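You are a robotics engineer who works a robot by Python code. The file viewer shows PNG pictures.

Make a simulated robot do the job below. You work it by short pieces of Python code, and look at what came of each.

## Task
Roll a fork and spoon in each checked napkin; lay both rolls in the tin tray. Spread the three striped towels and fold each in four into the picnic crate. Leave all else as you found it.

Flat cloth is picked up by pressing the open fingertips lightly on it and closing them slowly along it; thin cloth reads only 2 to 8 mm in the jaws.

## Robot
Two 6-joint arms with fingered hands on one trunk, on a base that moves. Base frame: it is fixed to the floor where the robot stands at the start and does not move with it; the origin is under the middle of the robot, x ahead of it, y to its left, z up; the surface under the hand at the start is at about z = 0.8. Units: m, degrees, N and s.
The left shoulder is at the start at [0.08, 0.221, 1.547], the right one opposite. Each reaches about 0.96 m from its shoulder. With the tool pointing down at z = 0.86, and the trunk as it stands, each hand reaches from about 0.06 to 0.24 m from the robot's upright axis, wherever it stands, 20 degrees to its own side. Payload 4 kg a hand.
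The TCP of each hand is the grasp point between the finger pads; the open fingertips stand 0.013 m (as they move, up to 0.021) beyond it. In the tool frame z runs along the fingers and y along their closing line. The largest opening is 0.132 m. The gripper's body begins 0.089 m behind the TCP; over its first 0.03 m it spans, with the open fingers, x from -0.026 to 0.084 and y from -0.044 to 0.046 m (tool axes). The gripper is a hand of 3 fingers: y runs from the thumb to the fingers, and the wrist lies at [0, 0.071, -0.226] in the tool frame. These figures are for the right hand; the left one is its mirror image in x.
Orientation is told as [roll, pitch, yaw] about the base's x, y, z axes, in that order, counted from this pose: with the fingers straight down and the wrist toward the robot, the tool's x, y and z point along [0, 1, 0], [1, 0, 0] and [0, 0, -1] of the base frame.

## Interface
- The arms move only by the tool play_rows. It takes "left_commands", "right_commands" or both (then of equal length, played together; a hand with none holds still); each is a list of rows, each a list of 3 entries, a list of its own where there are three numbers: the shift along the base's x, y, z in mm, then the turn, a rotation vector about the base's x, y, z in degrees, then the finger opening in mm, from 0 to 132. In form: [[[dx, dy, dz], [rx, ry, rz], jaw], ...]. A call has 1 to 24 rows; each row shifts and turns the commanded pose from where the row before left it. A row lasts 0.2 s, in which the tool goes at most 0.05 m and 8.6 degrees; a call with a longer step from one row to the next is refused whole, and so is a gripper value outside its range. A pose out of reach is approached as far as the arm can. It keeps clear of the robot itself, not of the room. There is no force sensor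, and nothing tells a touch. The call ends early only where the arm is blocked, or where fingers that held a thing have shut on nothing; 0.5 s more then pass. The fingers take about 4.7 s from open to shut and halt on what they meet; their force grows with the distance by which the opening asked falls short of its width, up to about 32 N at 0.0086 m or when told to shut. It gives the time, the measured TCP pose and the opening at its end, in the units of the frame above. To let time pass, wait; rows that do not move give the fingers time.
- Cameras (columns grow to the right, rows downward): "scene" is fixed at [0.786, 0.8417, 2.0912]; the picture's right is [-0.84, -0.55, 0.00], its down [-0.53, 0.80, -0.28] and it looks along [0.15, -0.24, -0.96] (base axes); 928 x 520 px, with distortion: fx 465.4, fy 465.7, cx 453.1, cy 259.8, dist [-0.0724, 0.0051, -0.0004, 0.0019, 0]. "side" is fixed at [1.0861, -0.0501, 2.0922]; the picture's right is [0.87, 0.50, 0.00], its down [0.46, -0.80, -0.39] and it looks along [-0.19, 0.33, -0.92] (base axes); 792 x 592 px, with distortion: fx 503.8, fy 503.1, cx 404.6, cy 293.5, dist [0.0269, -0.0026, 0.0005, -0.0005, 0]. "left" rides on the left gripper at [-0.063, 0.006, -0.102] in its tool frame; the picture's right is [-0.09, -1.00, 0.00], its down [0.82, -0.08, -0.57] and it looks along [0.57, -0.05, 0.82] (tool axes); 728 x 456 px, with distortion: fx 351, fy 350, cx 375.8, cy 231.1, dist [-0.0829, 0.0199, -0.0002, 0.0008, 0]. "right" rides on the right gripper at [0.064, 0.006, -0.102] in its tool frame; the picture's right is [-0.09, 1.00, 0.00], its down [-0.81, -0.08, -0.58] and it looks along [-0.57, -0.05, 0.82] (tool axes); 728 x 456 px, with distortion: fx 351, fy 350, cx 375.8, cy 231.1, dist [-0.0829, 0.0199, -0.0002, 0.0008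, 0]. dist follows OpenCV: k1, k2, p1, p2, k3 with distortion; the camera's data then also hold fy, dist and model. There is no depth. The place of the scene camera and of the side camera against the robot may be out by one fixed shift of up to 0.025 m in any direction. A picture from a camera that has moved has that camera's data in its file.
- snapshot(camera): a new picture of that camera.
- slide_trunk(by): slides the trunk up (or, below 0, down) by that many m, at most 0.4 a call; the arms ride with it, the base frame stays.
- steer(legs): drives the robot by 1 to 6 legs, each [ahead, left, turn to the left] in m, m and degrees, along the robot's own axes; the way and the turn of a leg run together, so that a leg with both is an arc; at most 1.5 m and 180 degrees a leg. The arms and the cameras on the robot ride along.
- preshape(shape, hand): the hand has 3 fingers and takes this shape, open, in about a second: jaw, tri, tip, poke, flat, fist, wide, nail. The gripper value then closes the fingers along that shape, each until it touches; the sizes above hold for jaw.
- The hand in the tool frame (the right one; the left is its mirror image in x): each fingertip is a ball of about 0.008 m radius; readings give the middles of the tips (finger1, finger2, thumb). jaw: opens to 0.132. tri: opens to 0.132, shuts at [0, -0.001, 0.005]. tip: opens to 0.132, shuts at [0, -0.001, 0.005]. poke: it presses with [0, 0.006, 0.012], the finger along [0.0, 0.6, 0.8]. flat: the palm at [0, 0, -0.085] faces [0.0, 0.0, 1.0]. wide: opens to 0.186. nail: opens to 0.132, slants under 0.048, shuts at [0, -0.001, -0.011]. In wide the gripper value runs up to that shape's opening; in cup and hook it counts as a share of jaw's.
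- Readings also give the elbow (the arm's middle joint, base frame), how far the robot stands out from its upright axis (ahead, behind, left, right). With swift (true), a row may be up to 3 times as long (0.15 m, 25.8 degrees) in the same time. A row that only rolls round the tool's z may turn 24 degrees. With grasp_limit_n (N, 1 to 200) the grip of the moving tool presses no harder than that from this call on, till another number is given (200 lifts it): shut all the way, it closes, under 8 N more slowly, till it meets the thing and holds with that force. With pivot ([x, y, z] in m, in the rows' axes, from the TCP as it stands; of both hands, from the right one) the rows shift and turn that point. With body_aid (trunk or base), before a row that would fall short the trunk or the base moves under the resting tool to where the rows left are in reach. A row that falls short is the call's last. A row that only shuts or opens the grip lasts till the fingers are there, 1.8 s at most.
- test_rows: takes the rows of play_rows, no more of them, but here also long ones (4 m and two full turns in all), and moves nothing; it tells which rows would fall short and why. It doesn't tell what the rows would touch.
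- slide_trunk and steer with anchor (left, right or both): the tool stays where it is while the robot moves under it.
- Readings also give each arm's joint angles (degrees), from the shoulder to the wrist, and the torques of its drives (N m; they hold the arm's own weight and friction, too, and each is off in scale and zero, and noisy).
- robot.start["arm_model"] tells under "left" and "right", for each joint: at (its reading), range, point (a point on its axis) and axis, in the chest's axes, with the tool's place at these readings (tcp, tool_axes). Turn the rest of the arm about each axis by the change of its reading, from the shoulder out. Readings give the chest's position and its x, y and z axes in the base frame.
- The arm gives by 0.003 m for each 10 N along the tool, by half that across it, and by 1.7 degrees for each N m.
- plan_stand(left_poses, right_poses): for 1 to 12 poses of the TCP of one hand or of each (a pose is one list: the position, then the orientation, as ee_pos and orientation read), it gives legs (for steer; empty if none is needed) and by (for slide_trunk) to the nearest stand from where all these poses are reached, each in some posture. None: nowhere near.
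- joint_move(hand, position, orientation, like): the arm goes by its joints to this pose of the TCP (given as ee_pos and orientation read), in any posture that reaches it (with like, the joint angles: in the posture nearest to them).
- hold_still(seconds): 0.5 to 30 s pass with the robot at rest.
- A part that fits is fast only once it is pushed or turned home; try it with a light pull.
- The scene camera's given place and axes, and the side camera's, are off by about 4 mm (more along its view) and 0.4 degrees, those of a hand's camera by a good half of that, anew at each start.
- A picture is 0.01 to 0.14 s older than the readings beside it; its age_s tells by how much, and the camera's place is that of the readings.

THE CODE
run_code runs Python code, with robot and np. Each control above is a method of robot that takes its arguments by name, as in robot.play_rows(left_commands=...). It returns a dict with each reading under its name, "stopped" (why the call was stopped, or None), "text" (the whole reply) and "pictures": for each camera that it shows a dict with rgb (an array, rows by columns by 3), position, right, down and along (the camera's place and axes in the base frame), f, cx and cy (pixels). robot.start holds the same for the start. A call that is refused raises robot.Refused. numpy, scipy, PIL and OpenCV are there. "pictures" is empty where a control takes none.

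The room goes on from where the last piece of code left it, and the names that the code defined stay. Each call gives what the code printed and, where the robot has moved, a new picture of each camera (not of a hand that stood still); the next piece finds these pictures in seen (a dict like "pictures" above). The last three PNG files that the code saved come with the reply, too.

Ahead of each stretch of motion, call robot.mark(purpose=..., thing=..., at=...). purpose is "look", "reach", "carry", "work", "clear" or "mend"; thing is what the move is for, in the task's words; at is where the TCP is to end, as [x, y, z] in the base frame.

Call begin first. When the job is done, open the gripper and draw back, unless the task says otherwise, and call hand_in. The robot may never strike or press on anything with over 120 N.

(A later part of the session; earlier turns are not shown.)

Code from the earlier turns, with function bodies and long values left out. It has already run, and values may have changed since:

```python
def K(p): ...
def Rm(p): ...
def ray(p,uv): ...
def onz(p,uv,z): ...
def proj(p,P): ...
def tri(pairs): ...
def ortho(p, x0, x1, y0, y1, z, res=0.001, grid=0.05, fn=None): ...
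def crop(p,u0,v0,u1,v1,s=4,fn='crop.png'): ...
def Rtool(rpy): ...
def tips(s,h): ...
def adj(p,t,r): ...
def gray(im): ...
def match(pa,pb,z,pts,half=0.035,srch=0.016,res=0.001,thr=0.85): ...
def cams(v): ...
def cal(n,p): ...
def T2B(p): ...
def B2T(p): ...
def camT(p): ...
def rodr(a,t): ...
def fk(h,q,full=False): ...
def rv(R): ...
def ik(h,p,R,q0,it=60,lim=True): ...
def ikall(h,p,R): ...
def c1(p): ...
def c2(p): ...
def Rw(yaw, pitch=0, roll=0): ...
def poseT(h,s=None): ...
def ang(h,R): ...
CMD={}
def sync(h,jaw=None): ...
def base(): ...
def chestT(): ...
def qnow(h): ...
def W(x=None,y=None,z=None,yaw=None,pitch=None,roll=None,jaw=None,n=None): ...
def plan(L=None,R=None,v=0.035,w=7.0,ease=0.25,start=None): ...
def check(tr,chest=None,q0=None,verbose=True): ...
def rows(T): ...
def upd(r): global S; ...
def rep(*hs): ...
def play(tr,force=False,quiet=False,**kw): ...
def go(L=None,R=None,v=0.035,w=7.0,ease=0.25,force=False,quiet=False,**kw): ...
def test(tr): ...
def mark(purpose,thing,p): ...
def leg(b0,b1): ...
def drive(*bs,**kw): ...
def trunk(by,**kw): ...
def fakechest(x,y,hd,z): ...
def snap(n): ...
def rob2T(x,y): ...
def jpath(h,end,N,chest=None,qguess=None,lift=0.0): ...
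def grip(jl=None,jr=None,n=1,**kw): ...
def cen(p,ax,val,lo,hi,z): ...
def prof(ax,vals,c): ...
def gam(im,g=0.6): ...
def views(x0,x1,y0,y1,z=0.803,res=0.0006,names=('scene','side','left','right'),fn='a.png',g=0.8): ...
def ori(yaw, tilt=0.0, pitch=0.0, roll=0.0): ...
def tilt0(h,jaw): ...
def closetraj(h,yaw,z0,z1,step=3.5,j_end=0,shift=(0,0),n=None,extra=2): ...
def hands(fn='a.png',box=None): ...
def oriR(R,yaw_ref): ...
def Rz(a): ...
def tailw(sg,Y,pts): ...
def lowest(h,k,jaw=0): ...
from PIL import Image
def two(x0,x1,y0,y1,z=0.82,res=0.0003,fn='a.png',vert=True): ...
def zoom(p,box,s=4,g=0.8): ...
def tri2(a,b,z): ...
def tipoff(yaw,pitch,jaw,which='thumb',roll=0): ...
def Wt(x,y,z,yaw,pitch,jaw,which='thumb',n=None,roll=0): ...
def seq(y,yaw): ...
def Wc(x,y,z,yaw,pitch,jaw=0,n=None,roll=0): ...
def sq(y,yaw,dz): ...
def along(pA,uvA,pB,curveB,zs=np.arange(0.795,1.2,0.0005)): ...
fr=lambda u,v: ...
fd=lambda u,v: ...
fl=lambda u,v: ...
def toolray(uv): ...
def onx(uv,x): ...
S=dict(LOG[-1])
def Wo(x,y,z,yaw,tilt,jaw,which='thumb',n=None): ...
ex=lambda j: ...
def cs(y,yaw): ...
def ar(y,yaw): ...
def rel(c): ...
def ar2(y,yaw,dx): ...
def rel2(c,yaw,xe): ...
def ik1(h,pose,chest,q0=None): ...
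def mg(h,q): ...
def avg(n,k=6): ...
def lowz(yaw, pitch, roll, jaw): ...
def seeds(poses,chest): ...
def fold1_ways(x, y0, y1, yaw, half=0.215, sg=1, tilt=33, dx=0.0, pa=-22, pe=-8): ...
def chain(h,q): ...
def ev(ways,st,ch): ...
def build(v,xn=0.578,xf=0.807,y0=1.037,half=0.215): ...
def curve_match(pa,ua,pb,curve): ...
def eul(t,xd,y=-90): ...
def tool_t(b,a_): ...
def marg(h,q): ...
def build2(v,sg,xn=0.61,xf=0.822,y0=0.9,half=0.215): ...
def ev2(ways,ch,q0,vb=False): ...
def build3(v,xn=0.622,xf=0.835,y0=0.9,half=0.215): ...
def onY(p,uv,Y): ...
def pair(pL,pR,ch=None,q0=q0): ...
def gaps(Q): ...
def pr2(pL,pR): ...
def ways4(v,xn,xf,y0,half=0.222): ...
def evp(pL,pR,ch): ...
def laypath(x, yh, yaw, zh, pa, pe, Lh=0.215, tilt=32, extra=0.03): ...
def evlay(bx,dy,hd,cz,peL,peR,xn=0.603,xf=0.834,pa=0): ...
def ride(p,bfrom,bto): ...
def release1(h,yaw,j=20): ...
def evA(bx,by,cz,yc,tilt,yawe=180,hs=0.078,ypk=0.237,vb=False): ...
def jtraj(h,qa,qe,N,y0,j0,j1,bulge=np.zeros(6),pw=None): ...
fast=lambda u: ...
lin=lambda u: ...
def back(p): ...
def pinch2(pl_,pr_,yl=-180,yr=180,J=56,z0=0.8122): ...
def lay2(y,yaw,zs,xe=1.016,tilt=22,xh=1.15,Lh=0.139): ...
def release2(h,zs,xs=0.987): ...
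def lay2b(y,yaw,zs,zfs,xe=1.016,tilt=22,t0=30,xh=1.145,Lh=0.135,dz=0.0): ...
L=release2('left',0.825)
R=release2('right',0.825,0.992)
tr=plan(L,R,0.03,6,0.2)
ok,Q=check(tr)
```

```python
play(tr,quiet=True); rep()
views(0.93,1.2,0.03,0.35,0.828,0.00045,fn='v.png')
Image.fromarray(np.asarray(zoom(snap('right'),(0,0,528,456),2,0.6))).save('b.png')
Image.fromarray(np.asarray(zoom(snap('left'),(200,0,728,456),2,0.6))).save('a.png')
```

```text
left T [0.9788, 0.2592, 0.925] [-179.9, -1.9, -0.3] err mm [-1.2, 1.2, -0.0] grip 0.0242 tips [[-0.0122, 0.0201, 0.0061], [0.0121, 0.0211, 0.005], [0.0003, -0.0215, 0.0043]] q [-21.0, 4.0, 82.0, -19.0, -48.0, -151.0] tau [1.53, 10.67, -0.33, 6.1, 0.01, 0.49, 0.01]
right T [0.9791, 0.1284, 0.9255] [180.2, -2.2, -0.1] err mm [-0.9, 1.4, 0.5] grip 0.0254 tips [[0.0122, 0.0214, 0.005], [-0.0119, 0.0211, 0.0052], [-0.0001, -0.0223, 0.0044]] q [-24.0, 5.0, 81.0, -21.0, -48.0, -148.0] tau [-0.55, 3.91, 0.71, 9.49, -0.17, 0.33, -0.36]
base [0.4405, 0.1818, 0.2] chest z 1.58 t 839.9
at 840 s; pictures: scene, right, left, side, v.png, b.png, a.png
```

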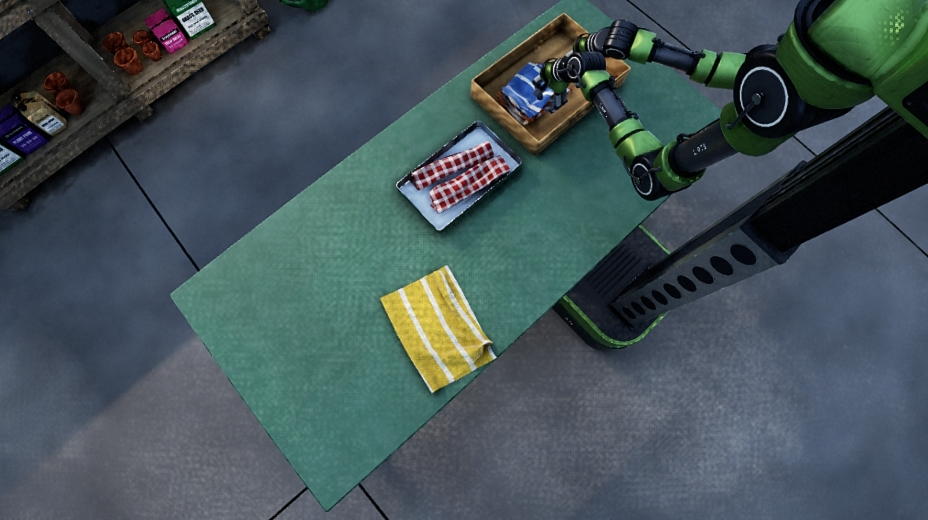

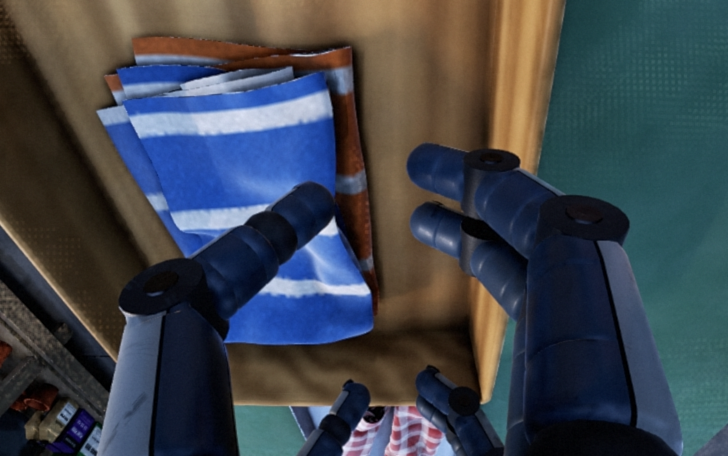

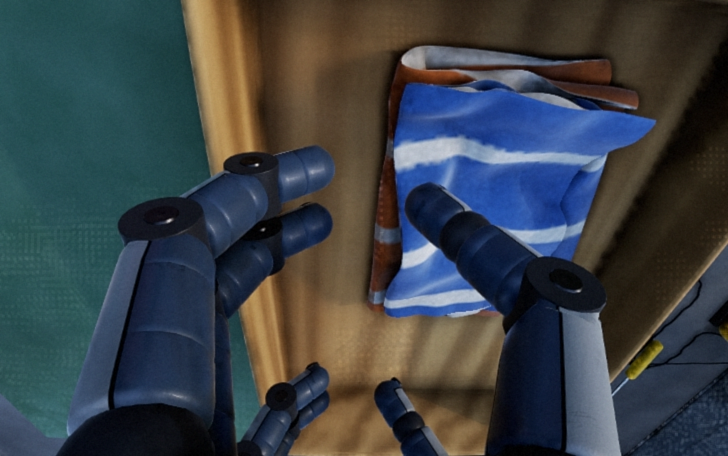

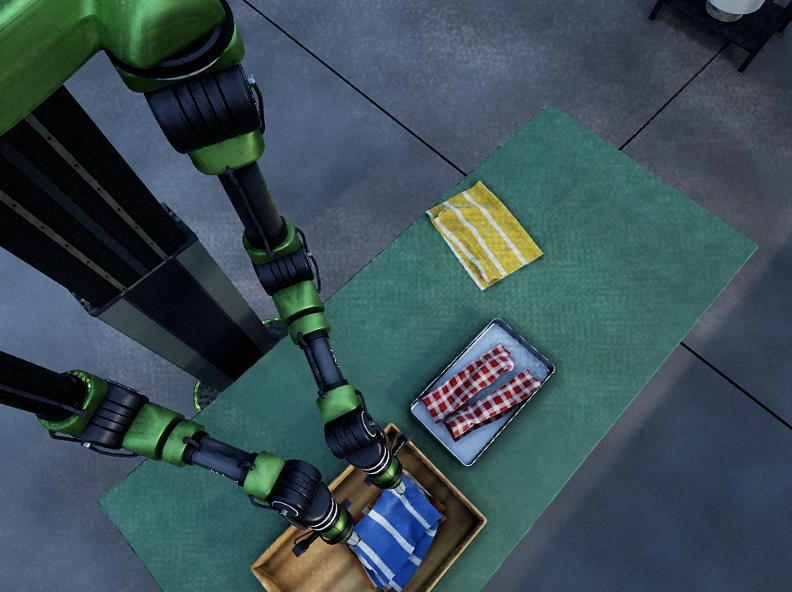

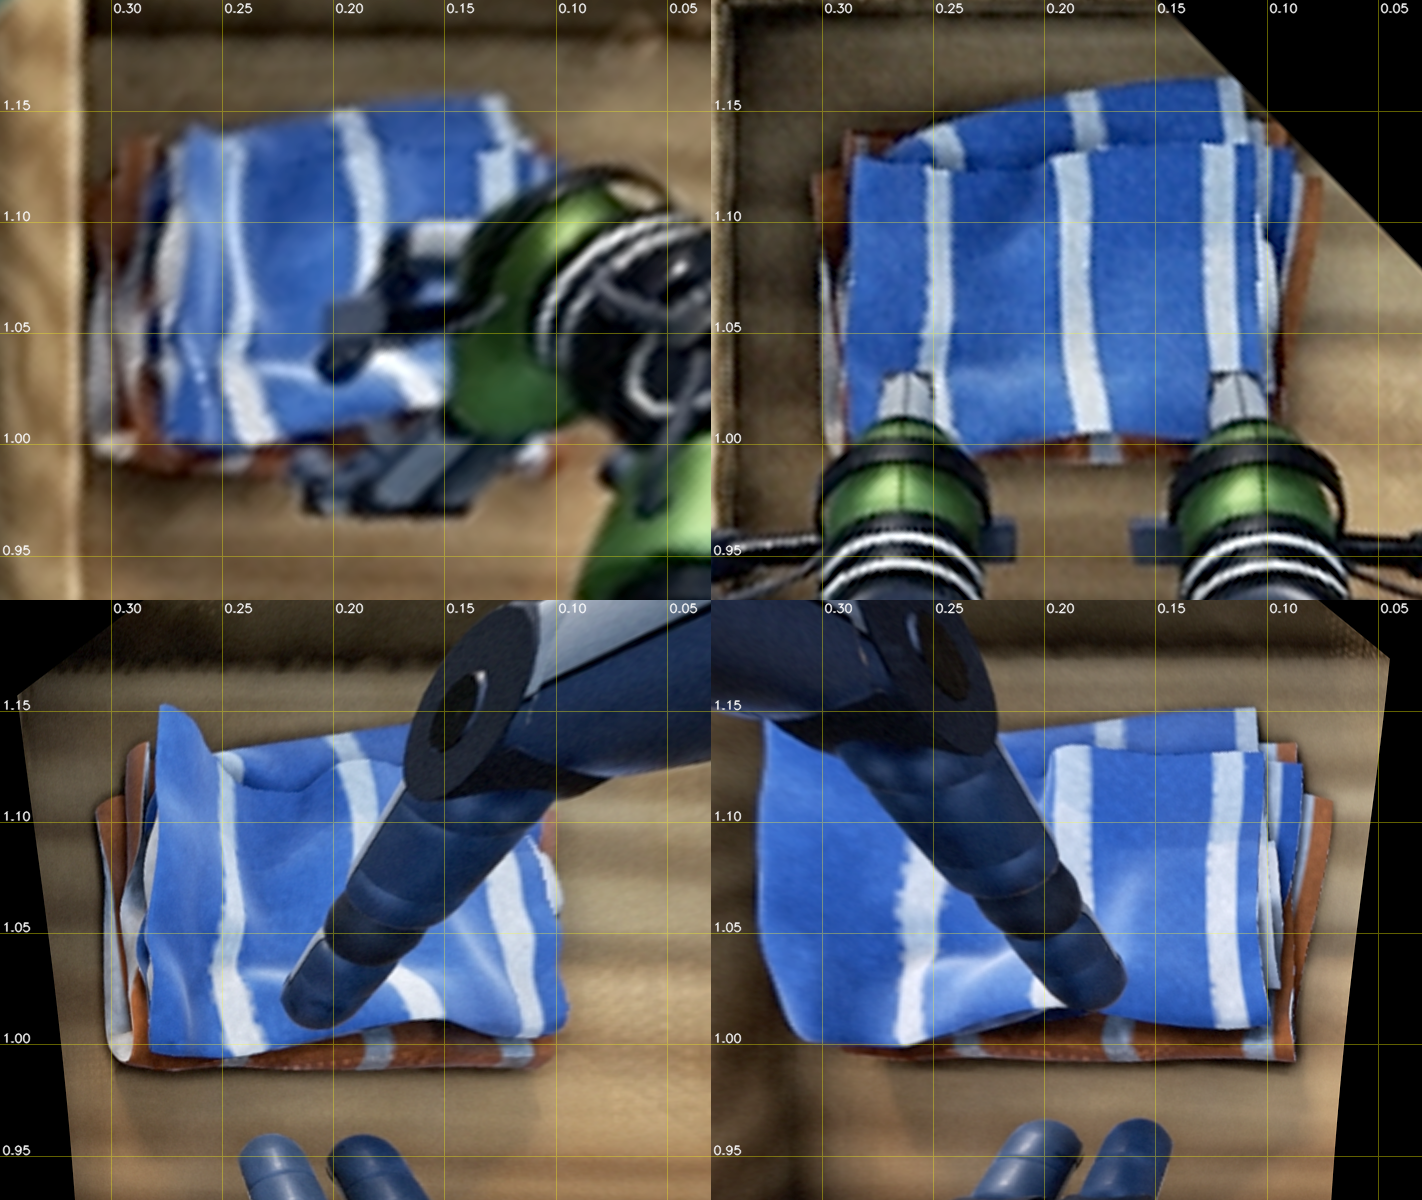

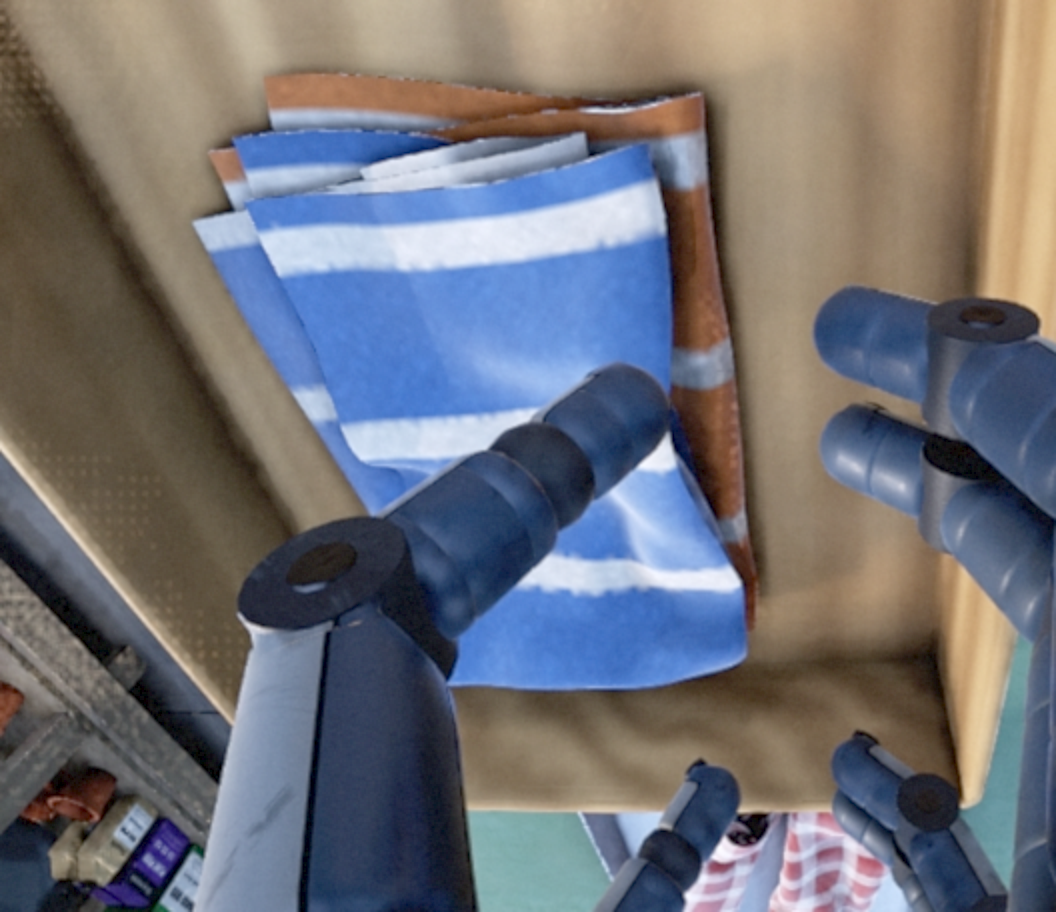

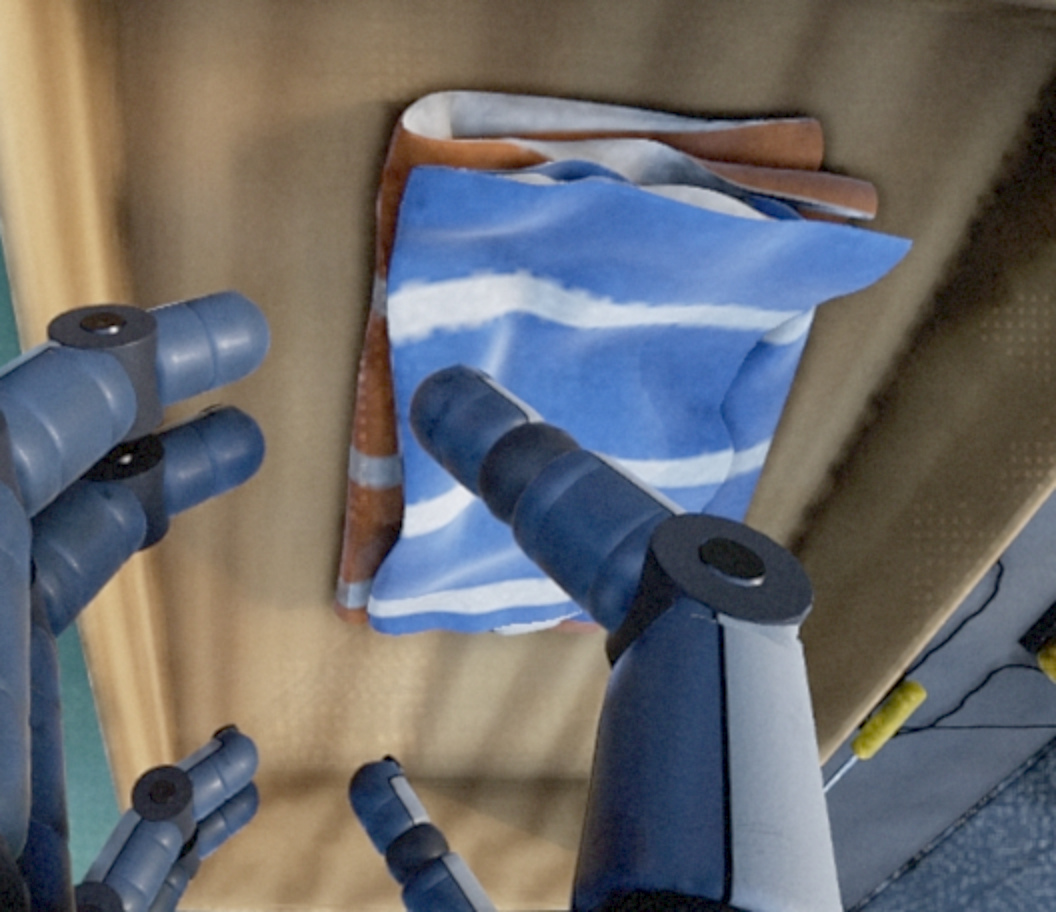

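```python
two(0.5,0.92,0.75,1.1,0.805,0.00045,'a.png',False)
r=robot.test_rows(left_commands=[[[0,0,0],[0,0,0],26]]); print(r['text'][:600])
print([k for k in LAST.keys()] if 'LAST' in globals() else [k for k in S.keys()])
```

```text
every row is in reach
left fingertips at the last pose, as now bent (base frame): [[0.996, 0.014, 0.918], [0.99, -0.01, 0.919], [1.034, -0.009, 0.921]]
['stopped', 'time', 'left_ee_pos', 'left_orientation', 'left_grip_width', 'left_shape', 'left_fingertips', 'left_joint angles', 'left_joint torques', 'left_elbow', 'right_ee_pos', 'right_orientation', 'right_grip_width', 'right_shape', 'right_fingertips', 'right_joint angles', 'right_joint torques', 'right_elbow', "left joints allow a turn about the tool's z of", "right joints allow a turn about the tool's z of", 'trunk travel left (down, up)', 'robot x, y, heading', 'stands out', 'chest position', 'chest axes', 'text', 'stopped in row 7 (right hand)', 'stopped in row 12 (right hand)']
at 840 s; pictures: scene, side, a.png
```

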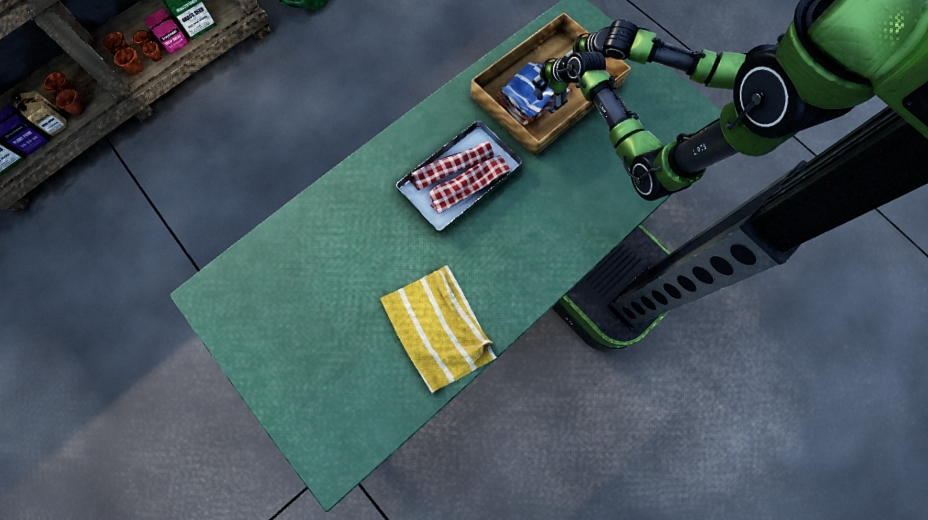

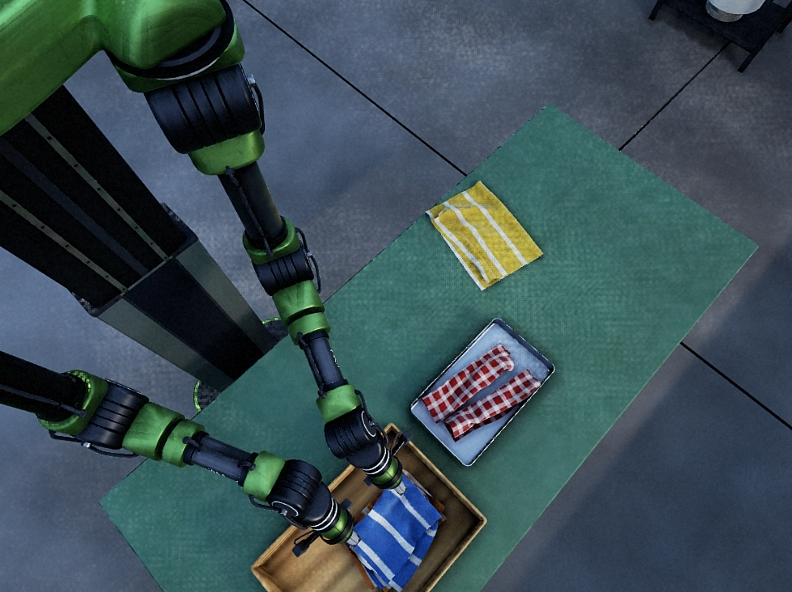

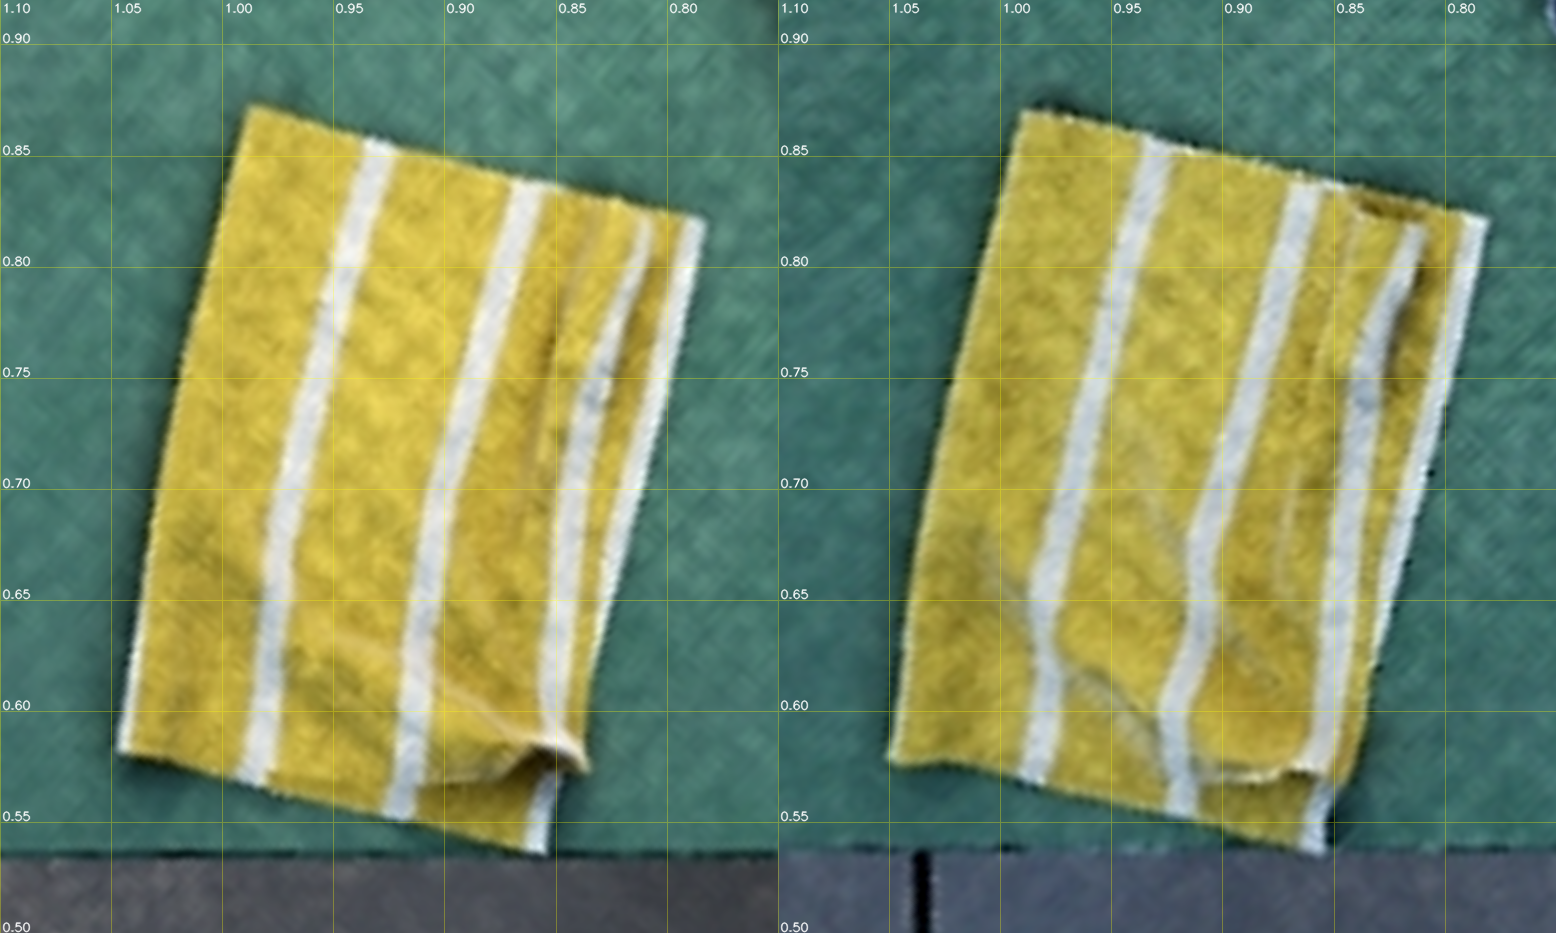

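```python
print(S['stands out'])
by=base()[1]
mark('reach','yellow striped towel',(0.704,0.928,0.885))
L=[W(0.82,by+0.07,0.927,-180,0,0,50),W(0.712,by+0.068,0.885,-180,0,0,60)]
R=[W(0.82,by-0.066,0.927,180,0,0,54),W(0.712,by-0.068,0.885,180,0,0,66)]
tr=plan(L,R,0.04,7,0.25); ok,Q=check(tr); print(ok,gaps(Q).min())
if ok:
    play(tr,quiet=True)
    r=drive((0.44,0.975,-13)); print(r['stopped']); rep()
    views(0.5,0.92,0.75,1.1,0.805,0.00055,fn='v.png')
```

```text
[0.6, 0.29, 0.31, 0.32]
left 8 rows err 0.0001 margin [55.0, 40.0, 42.0, 126.0, 59.0, 21.0] maxstep 10.0 end [-52.0, -26.0, 102.0, -38.0, -56.0, -112.0]
right 8 rows err 0.0001 margin [56.0, 40.0, 42.0, 126.0, 59.0, 24.0] maxstep 10.0 end [-51.0, -26.0, 103.0, -38.0, -56.0, -112.0]
arm gap (axes) 0.131
True 0.13104954263472776
None
left T [0.7202, 0.9751, 0.885] [-193.3, 0.1, -0.3] err mm [0.0, 0.0, 0.0] grip 0.0597 tips [[-0.0124, 0.0381, 0.0054], [0.0119, 0.0378, 0.0048], [0.0, -0.0383, 0.0046]] q [-53.0, -26.0, 103.0, -38.0, -56.0, -112.0] tau [1.67, 0.58, -0.32, 6.26, -0.27, 0.29, 0.18]
right T [0.6887, 0.8441, 0.8855] [166.8, -0.2, -0.4] err mm [0.0, 0.0, 0.0] grip 0.0651 tips [[0.012, 0.0398, 0.0064], [-0.0117, 0.0405, 0.0051], [0.0003, -0.0419, 0.0042]] q [-53.0, -26.0, 103.0, -38.0, -56.0, -111.0] tau [-0.46, -5.47, 1.55, 9.01, -0.31, 0.29, -0.37]
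base [0.4393, 0.9687, -13.4] chest z 1.58 t 846.8
at 847 s; pictures: scene, right, left, side, v.png
```

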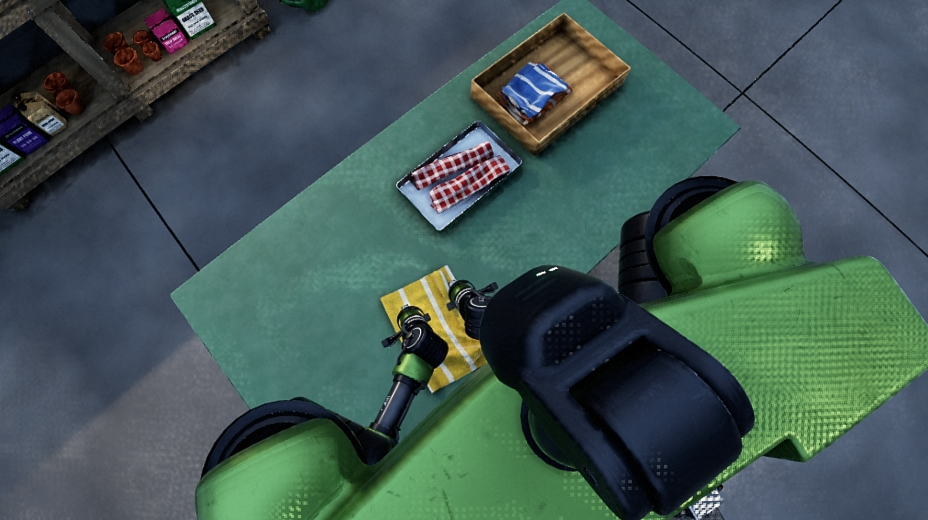

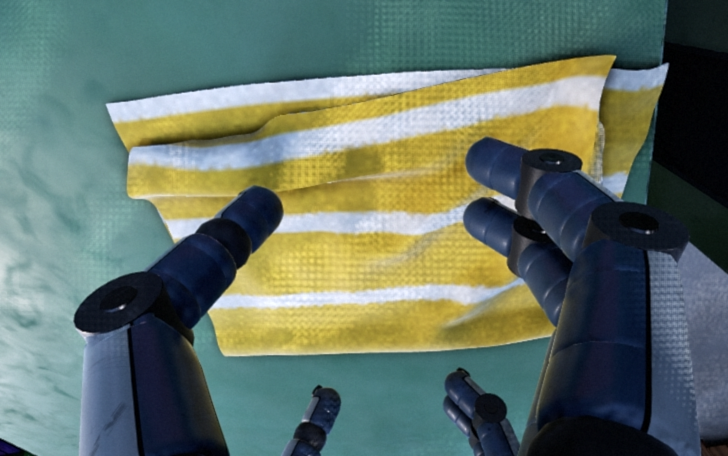

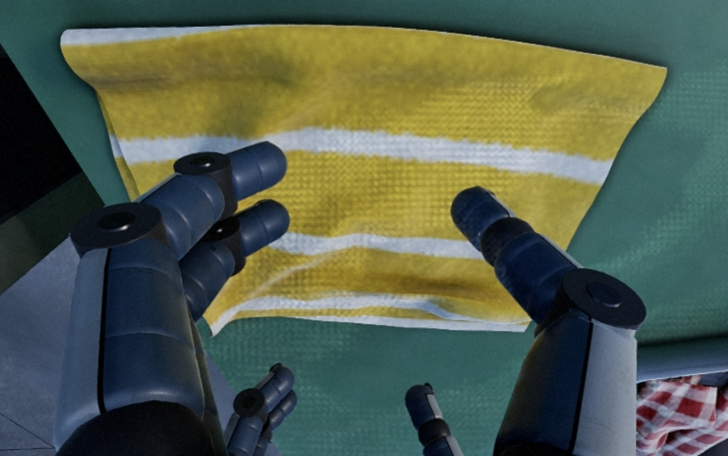

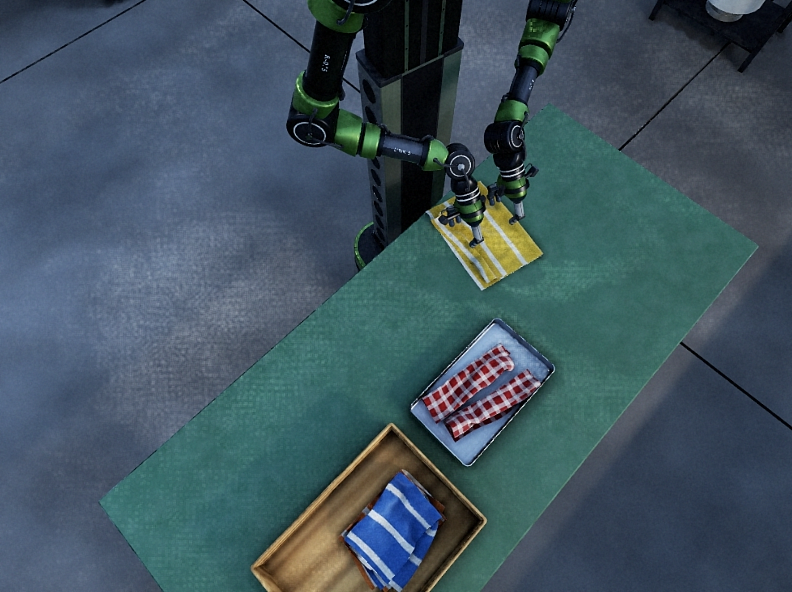

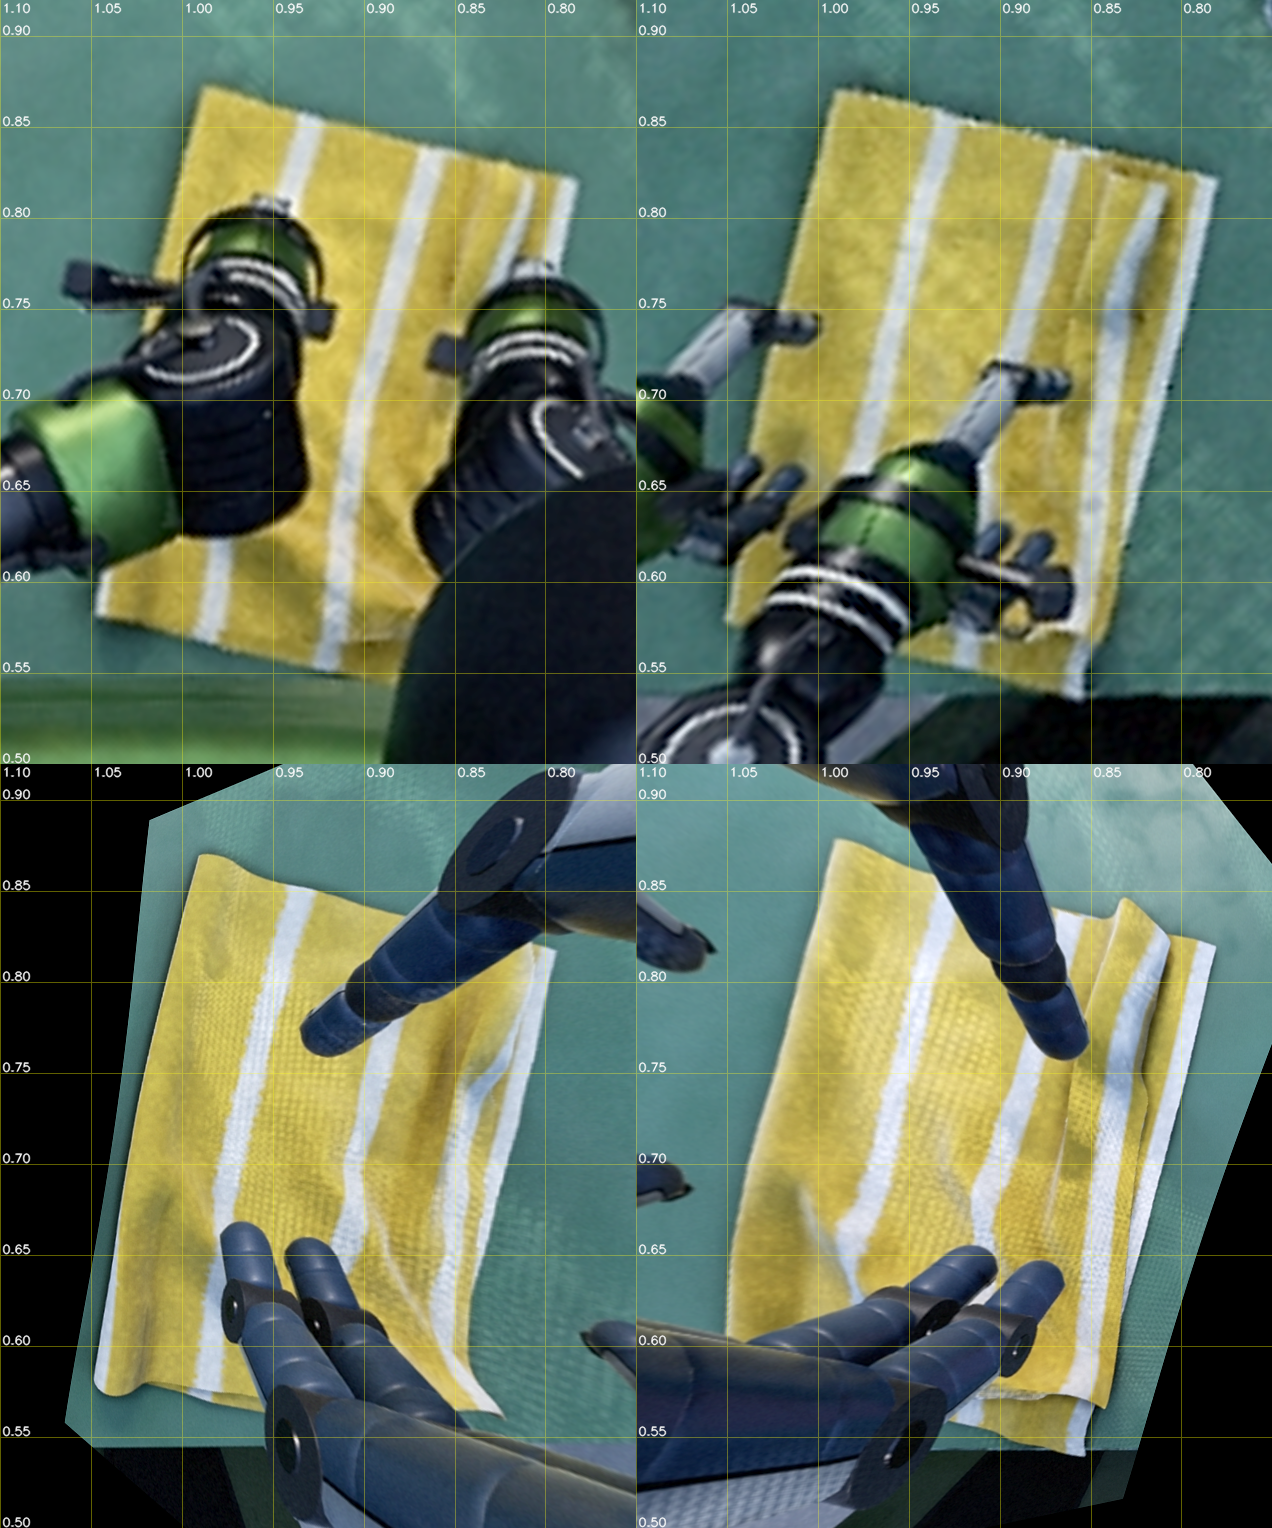

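```python
pl_=(0.7214,0.988); pr_=(0.6944,0.859); yl_=-193; yr_=167; z0=0.8122
mark('reach','yellow striped towel',(0.708,0.9235,z0))
go([W(*pl_,0.84,yl_,0,0,57,n=3),W(*pl_,0.826,n=1),W(*pl_,z0,**ori(yl_,tilt0('left',57)),n=2)],
   [W(*pr_,0.84,yr_,0,0,66),W(*pr_,0.826),W(*pr_,z0-0.0002,**ori(yr_,tilt0('right',66)),n=2)],v=0.025,quiet=True)
rep()
play({'left':closetraj('left',yl_,z0,z0+0.001,n=18),'right':closetraj('right',yr_,z0-0.0002,z0+0.0008,n=18)},quiet=True,grasp_limit_n=15)
rep()
Image.fromarray(np.hstack([zoom(snap('left'),(282,40,464,300),4,0.8),zoom(snap('right'),(282,40,464,300),4,0.8)])).save('b.png')
```

```text
left T [0.7217, 0.9858, 0.8149] [-192.9, 1.0, 0.3] err mm [0.3, -2.2, 2.7] grip 0.0577 tips [[-0.0121, 0.0367, 0.0061], [0.0123, 0.0368, 0.0053], [0.0006, -0.0382, 0.004]] q [-50.0, -22.0, 88.0, -42.0, -46.0, -106.0] tau [1.73, -0.11, -0.09, 3.07, 0.51, 0.41, 0.25]
right T [0.6943, 0.8578, 0.8154] [166.9, 0.2, 0.0] err mm [-0.1, -1.2, 3.4] grip 0.0651 tips [[0.0115, 0.0395, 0.0052], [-0.0121, 0.0402, 0.0051], [0.0003, -0.0419, 0.0042]] q [-54.0, -20.0, 86.0, -43.0, -49.0, -102.0] tau [-1.3, -5.16, 1.33, 5.59, 0.17, 0.35, -0.15]
base [0.4393, 0.9682, -13.4] chest z 1.5802 t 848.8
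left T [0.7207, 0.9866, 0.8142] [-192.9, 3.5, 1.1] err mm [-0.7, -1.4, 1.0] grip 0.0078 tips [[-0.012, 0.0082, 0.0043], [0.0115, 0.009, 0.0028], [0.0006, -0.0058, 0.001]] q [-48.0, -22.0, 88.0, -38.0, -46.0, -111.0] tau [1.94, -0.77, 0.45, 4.47, -0.19, 0.02, 0.03]
right T [0.6941, 0.8574, 0.8143] [166.8, 2.3, 0.6] err mm [-0.3, -1.6, 1.3] grip 0.0109 tips [[0.0117, 0.0093, 0.0034], [-0.0113, 0.0092, 0.0033], [0.0, -0.0071, 0.0011]] q [-52.0, -19.0, 86.0, -40.0, -49.0, -105.0] tau [-1.15, -3.6, 0.87, 8.07, -0.16, 0.29, -0.32]
base [0.4393, 0.9682, -13.4] chest z 1.58 t 856.5
at 857 s; pictures: scene, right, left, side, b.png
```

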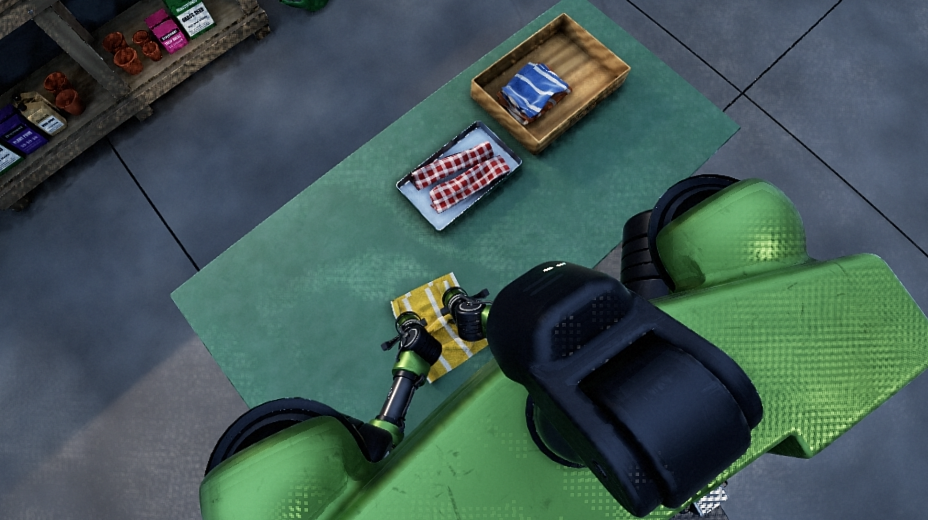

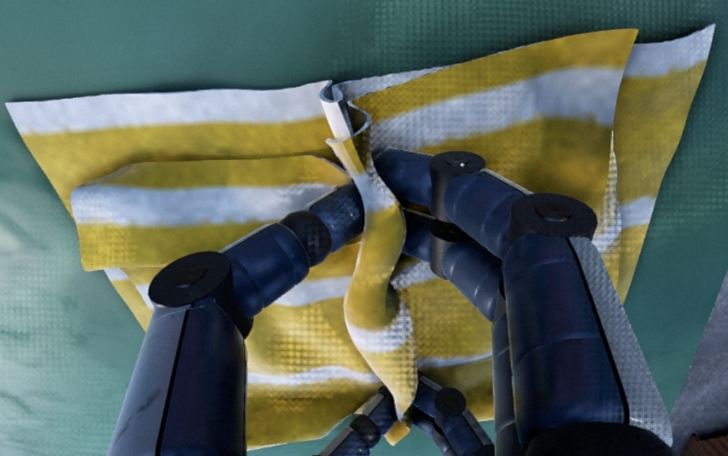

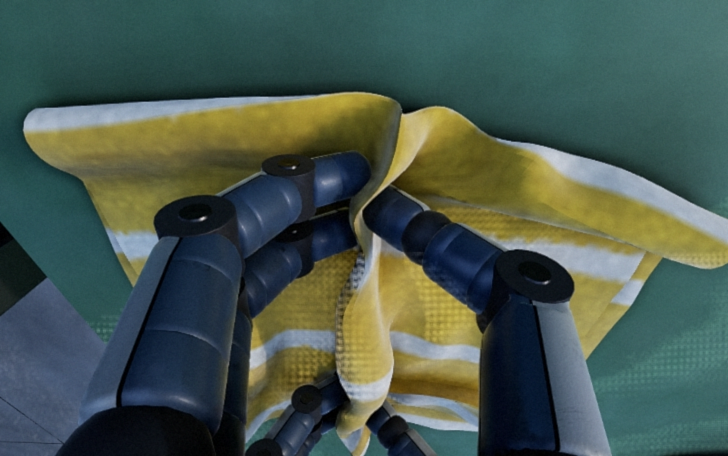

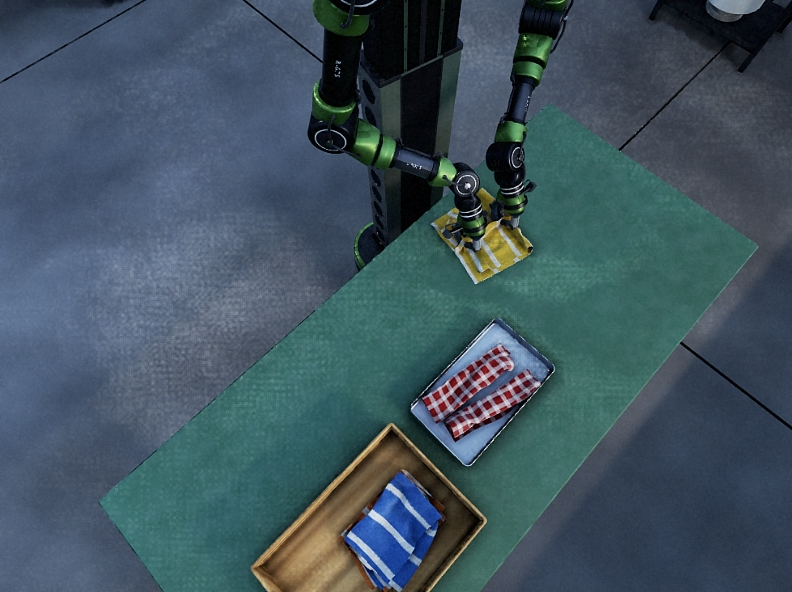

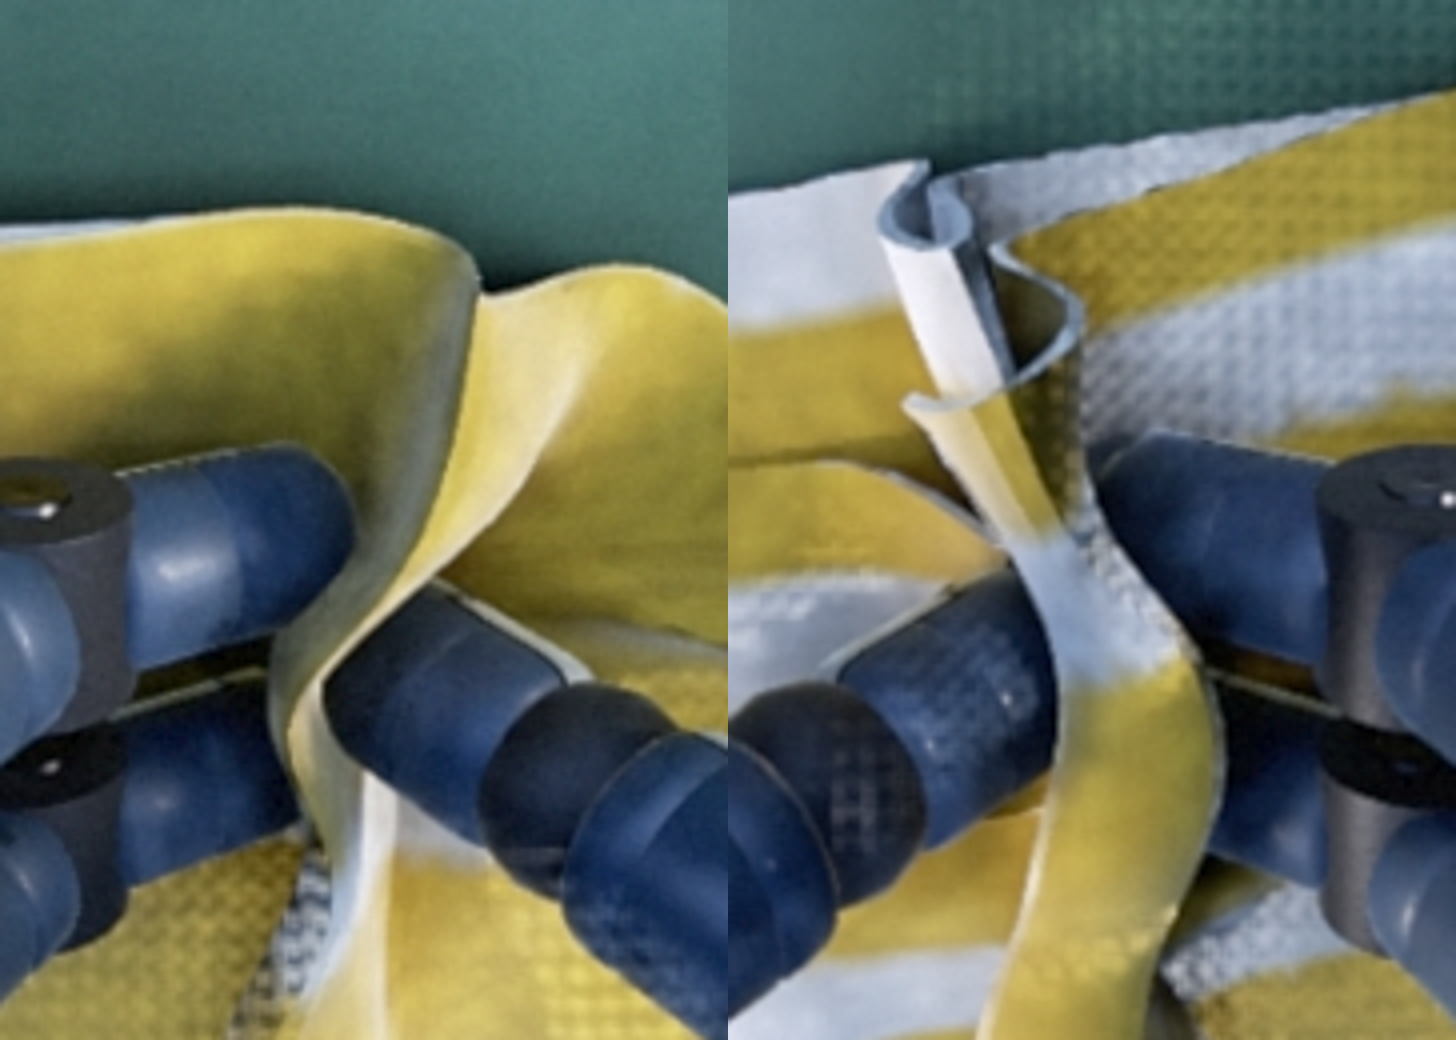

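```python
for h in CMD: CMD[h][6]=0
mark('carry','yellow striped towel',(1.016,0.14,0.86))
cl=CMD['left'].copy(); cr=CMD['right'].copy()
u=np.array([0.205,0.979])*0.0012
L=[W(cl[0],cl[1],0.825,n=2),W(cl[0]-u[0],cl[1]-u[1],0.85),W(cl[0]-u[0]+0.004,cl[1]-u[1]-0.001,0.89)]
R=[W(cr[0],cr[1],0.825,n=2),W(cr[0]+u[0],cr[1]+u[1],0.85),W(cr[0]+u[0]+0.004,cr[1]+u[1]-0.001,0.89)]
tr=plan(L,R,0.02,6,0.2); ok,Q=check(tr); print(ok,gaps(Q).min())
if ok:
    play(tr,quiet=True); rep()
```

```text
left 6 rows err 0.0001 margin [61.0, 40.0, 43.0, 128.0, 60.0, 50.0] maxstep 4.0 end [-45.0, -26.0, 104.0, -31.0, -55.0, -122.0]
right 6 rows err 0.0001 margin [55.0, 43.0, 45.0, 124.0, 57.0, 56.0] maxstep 4.0 end [-51.0, -23.0, 102.0, -34.0, -58.0, -116.0]
arm gap (axes) 0.129
True 0.1288869722761344
left T [0.7245, 0.9851, 0.8906] [-192.9, 3.5, 1.1] err mm [-0.6, -0.7, 0.6] grip 0.007 tips [[-0.012, 0.0082, 0.0043], [0.0125, 0.0083, 0.0038], [0.0006, -0.0058, 0.001]] q [-47.0, -26.0, 104.0, -32.0, -56.0, -120.0] tau [2.11, 0.06, 0.08, 6.39, -0.09, 0.26, 0.03]
right T [0.6983, 0.8573, 0.8904] [166.8, 2.3, 0.6] err mm [-0.3, -1.8, 0.4] grip 0.0101 tips [[0.0124, 0.0073, 0.0032], [-0.0118, 0.0082, 0.0041], [0.0, -0.0071, 0.0011]] q [-52.0, -23.0, 102.0, -34.0, -58.0, -115.0] tau [-0.74, -3.19, 1.12, 8.82, -0.27, 0.26, -0.5]
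base [0.4393, 0.9682, -13.4] chest z 1.5799 t 858.2
at 858 s; pictures: scene, right, left, side
```

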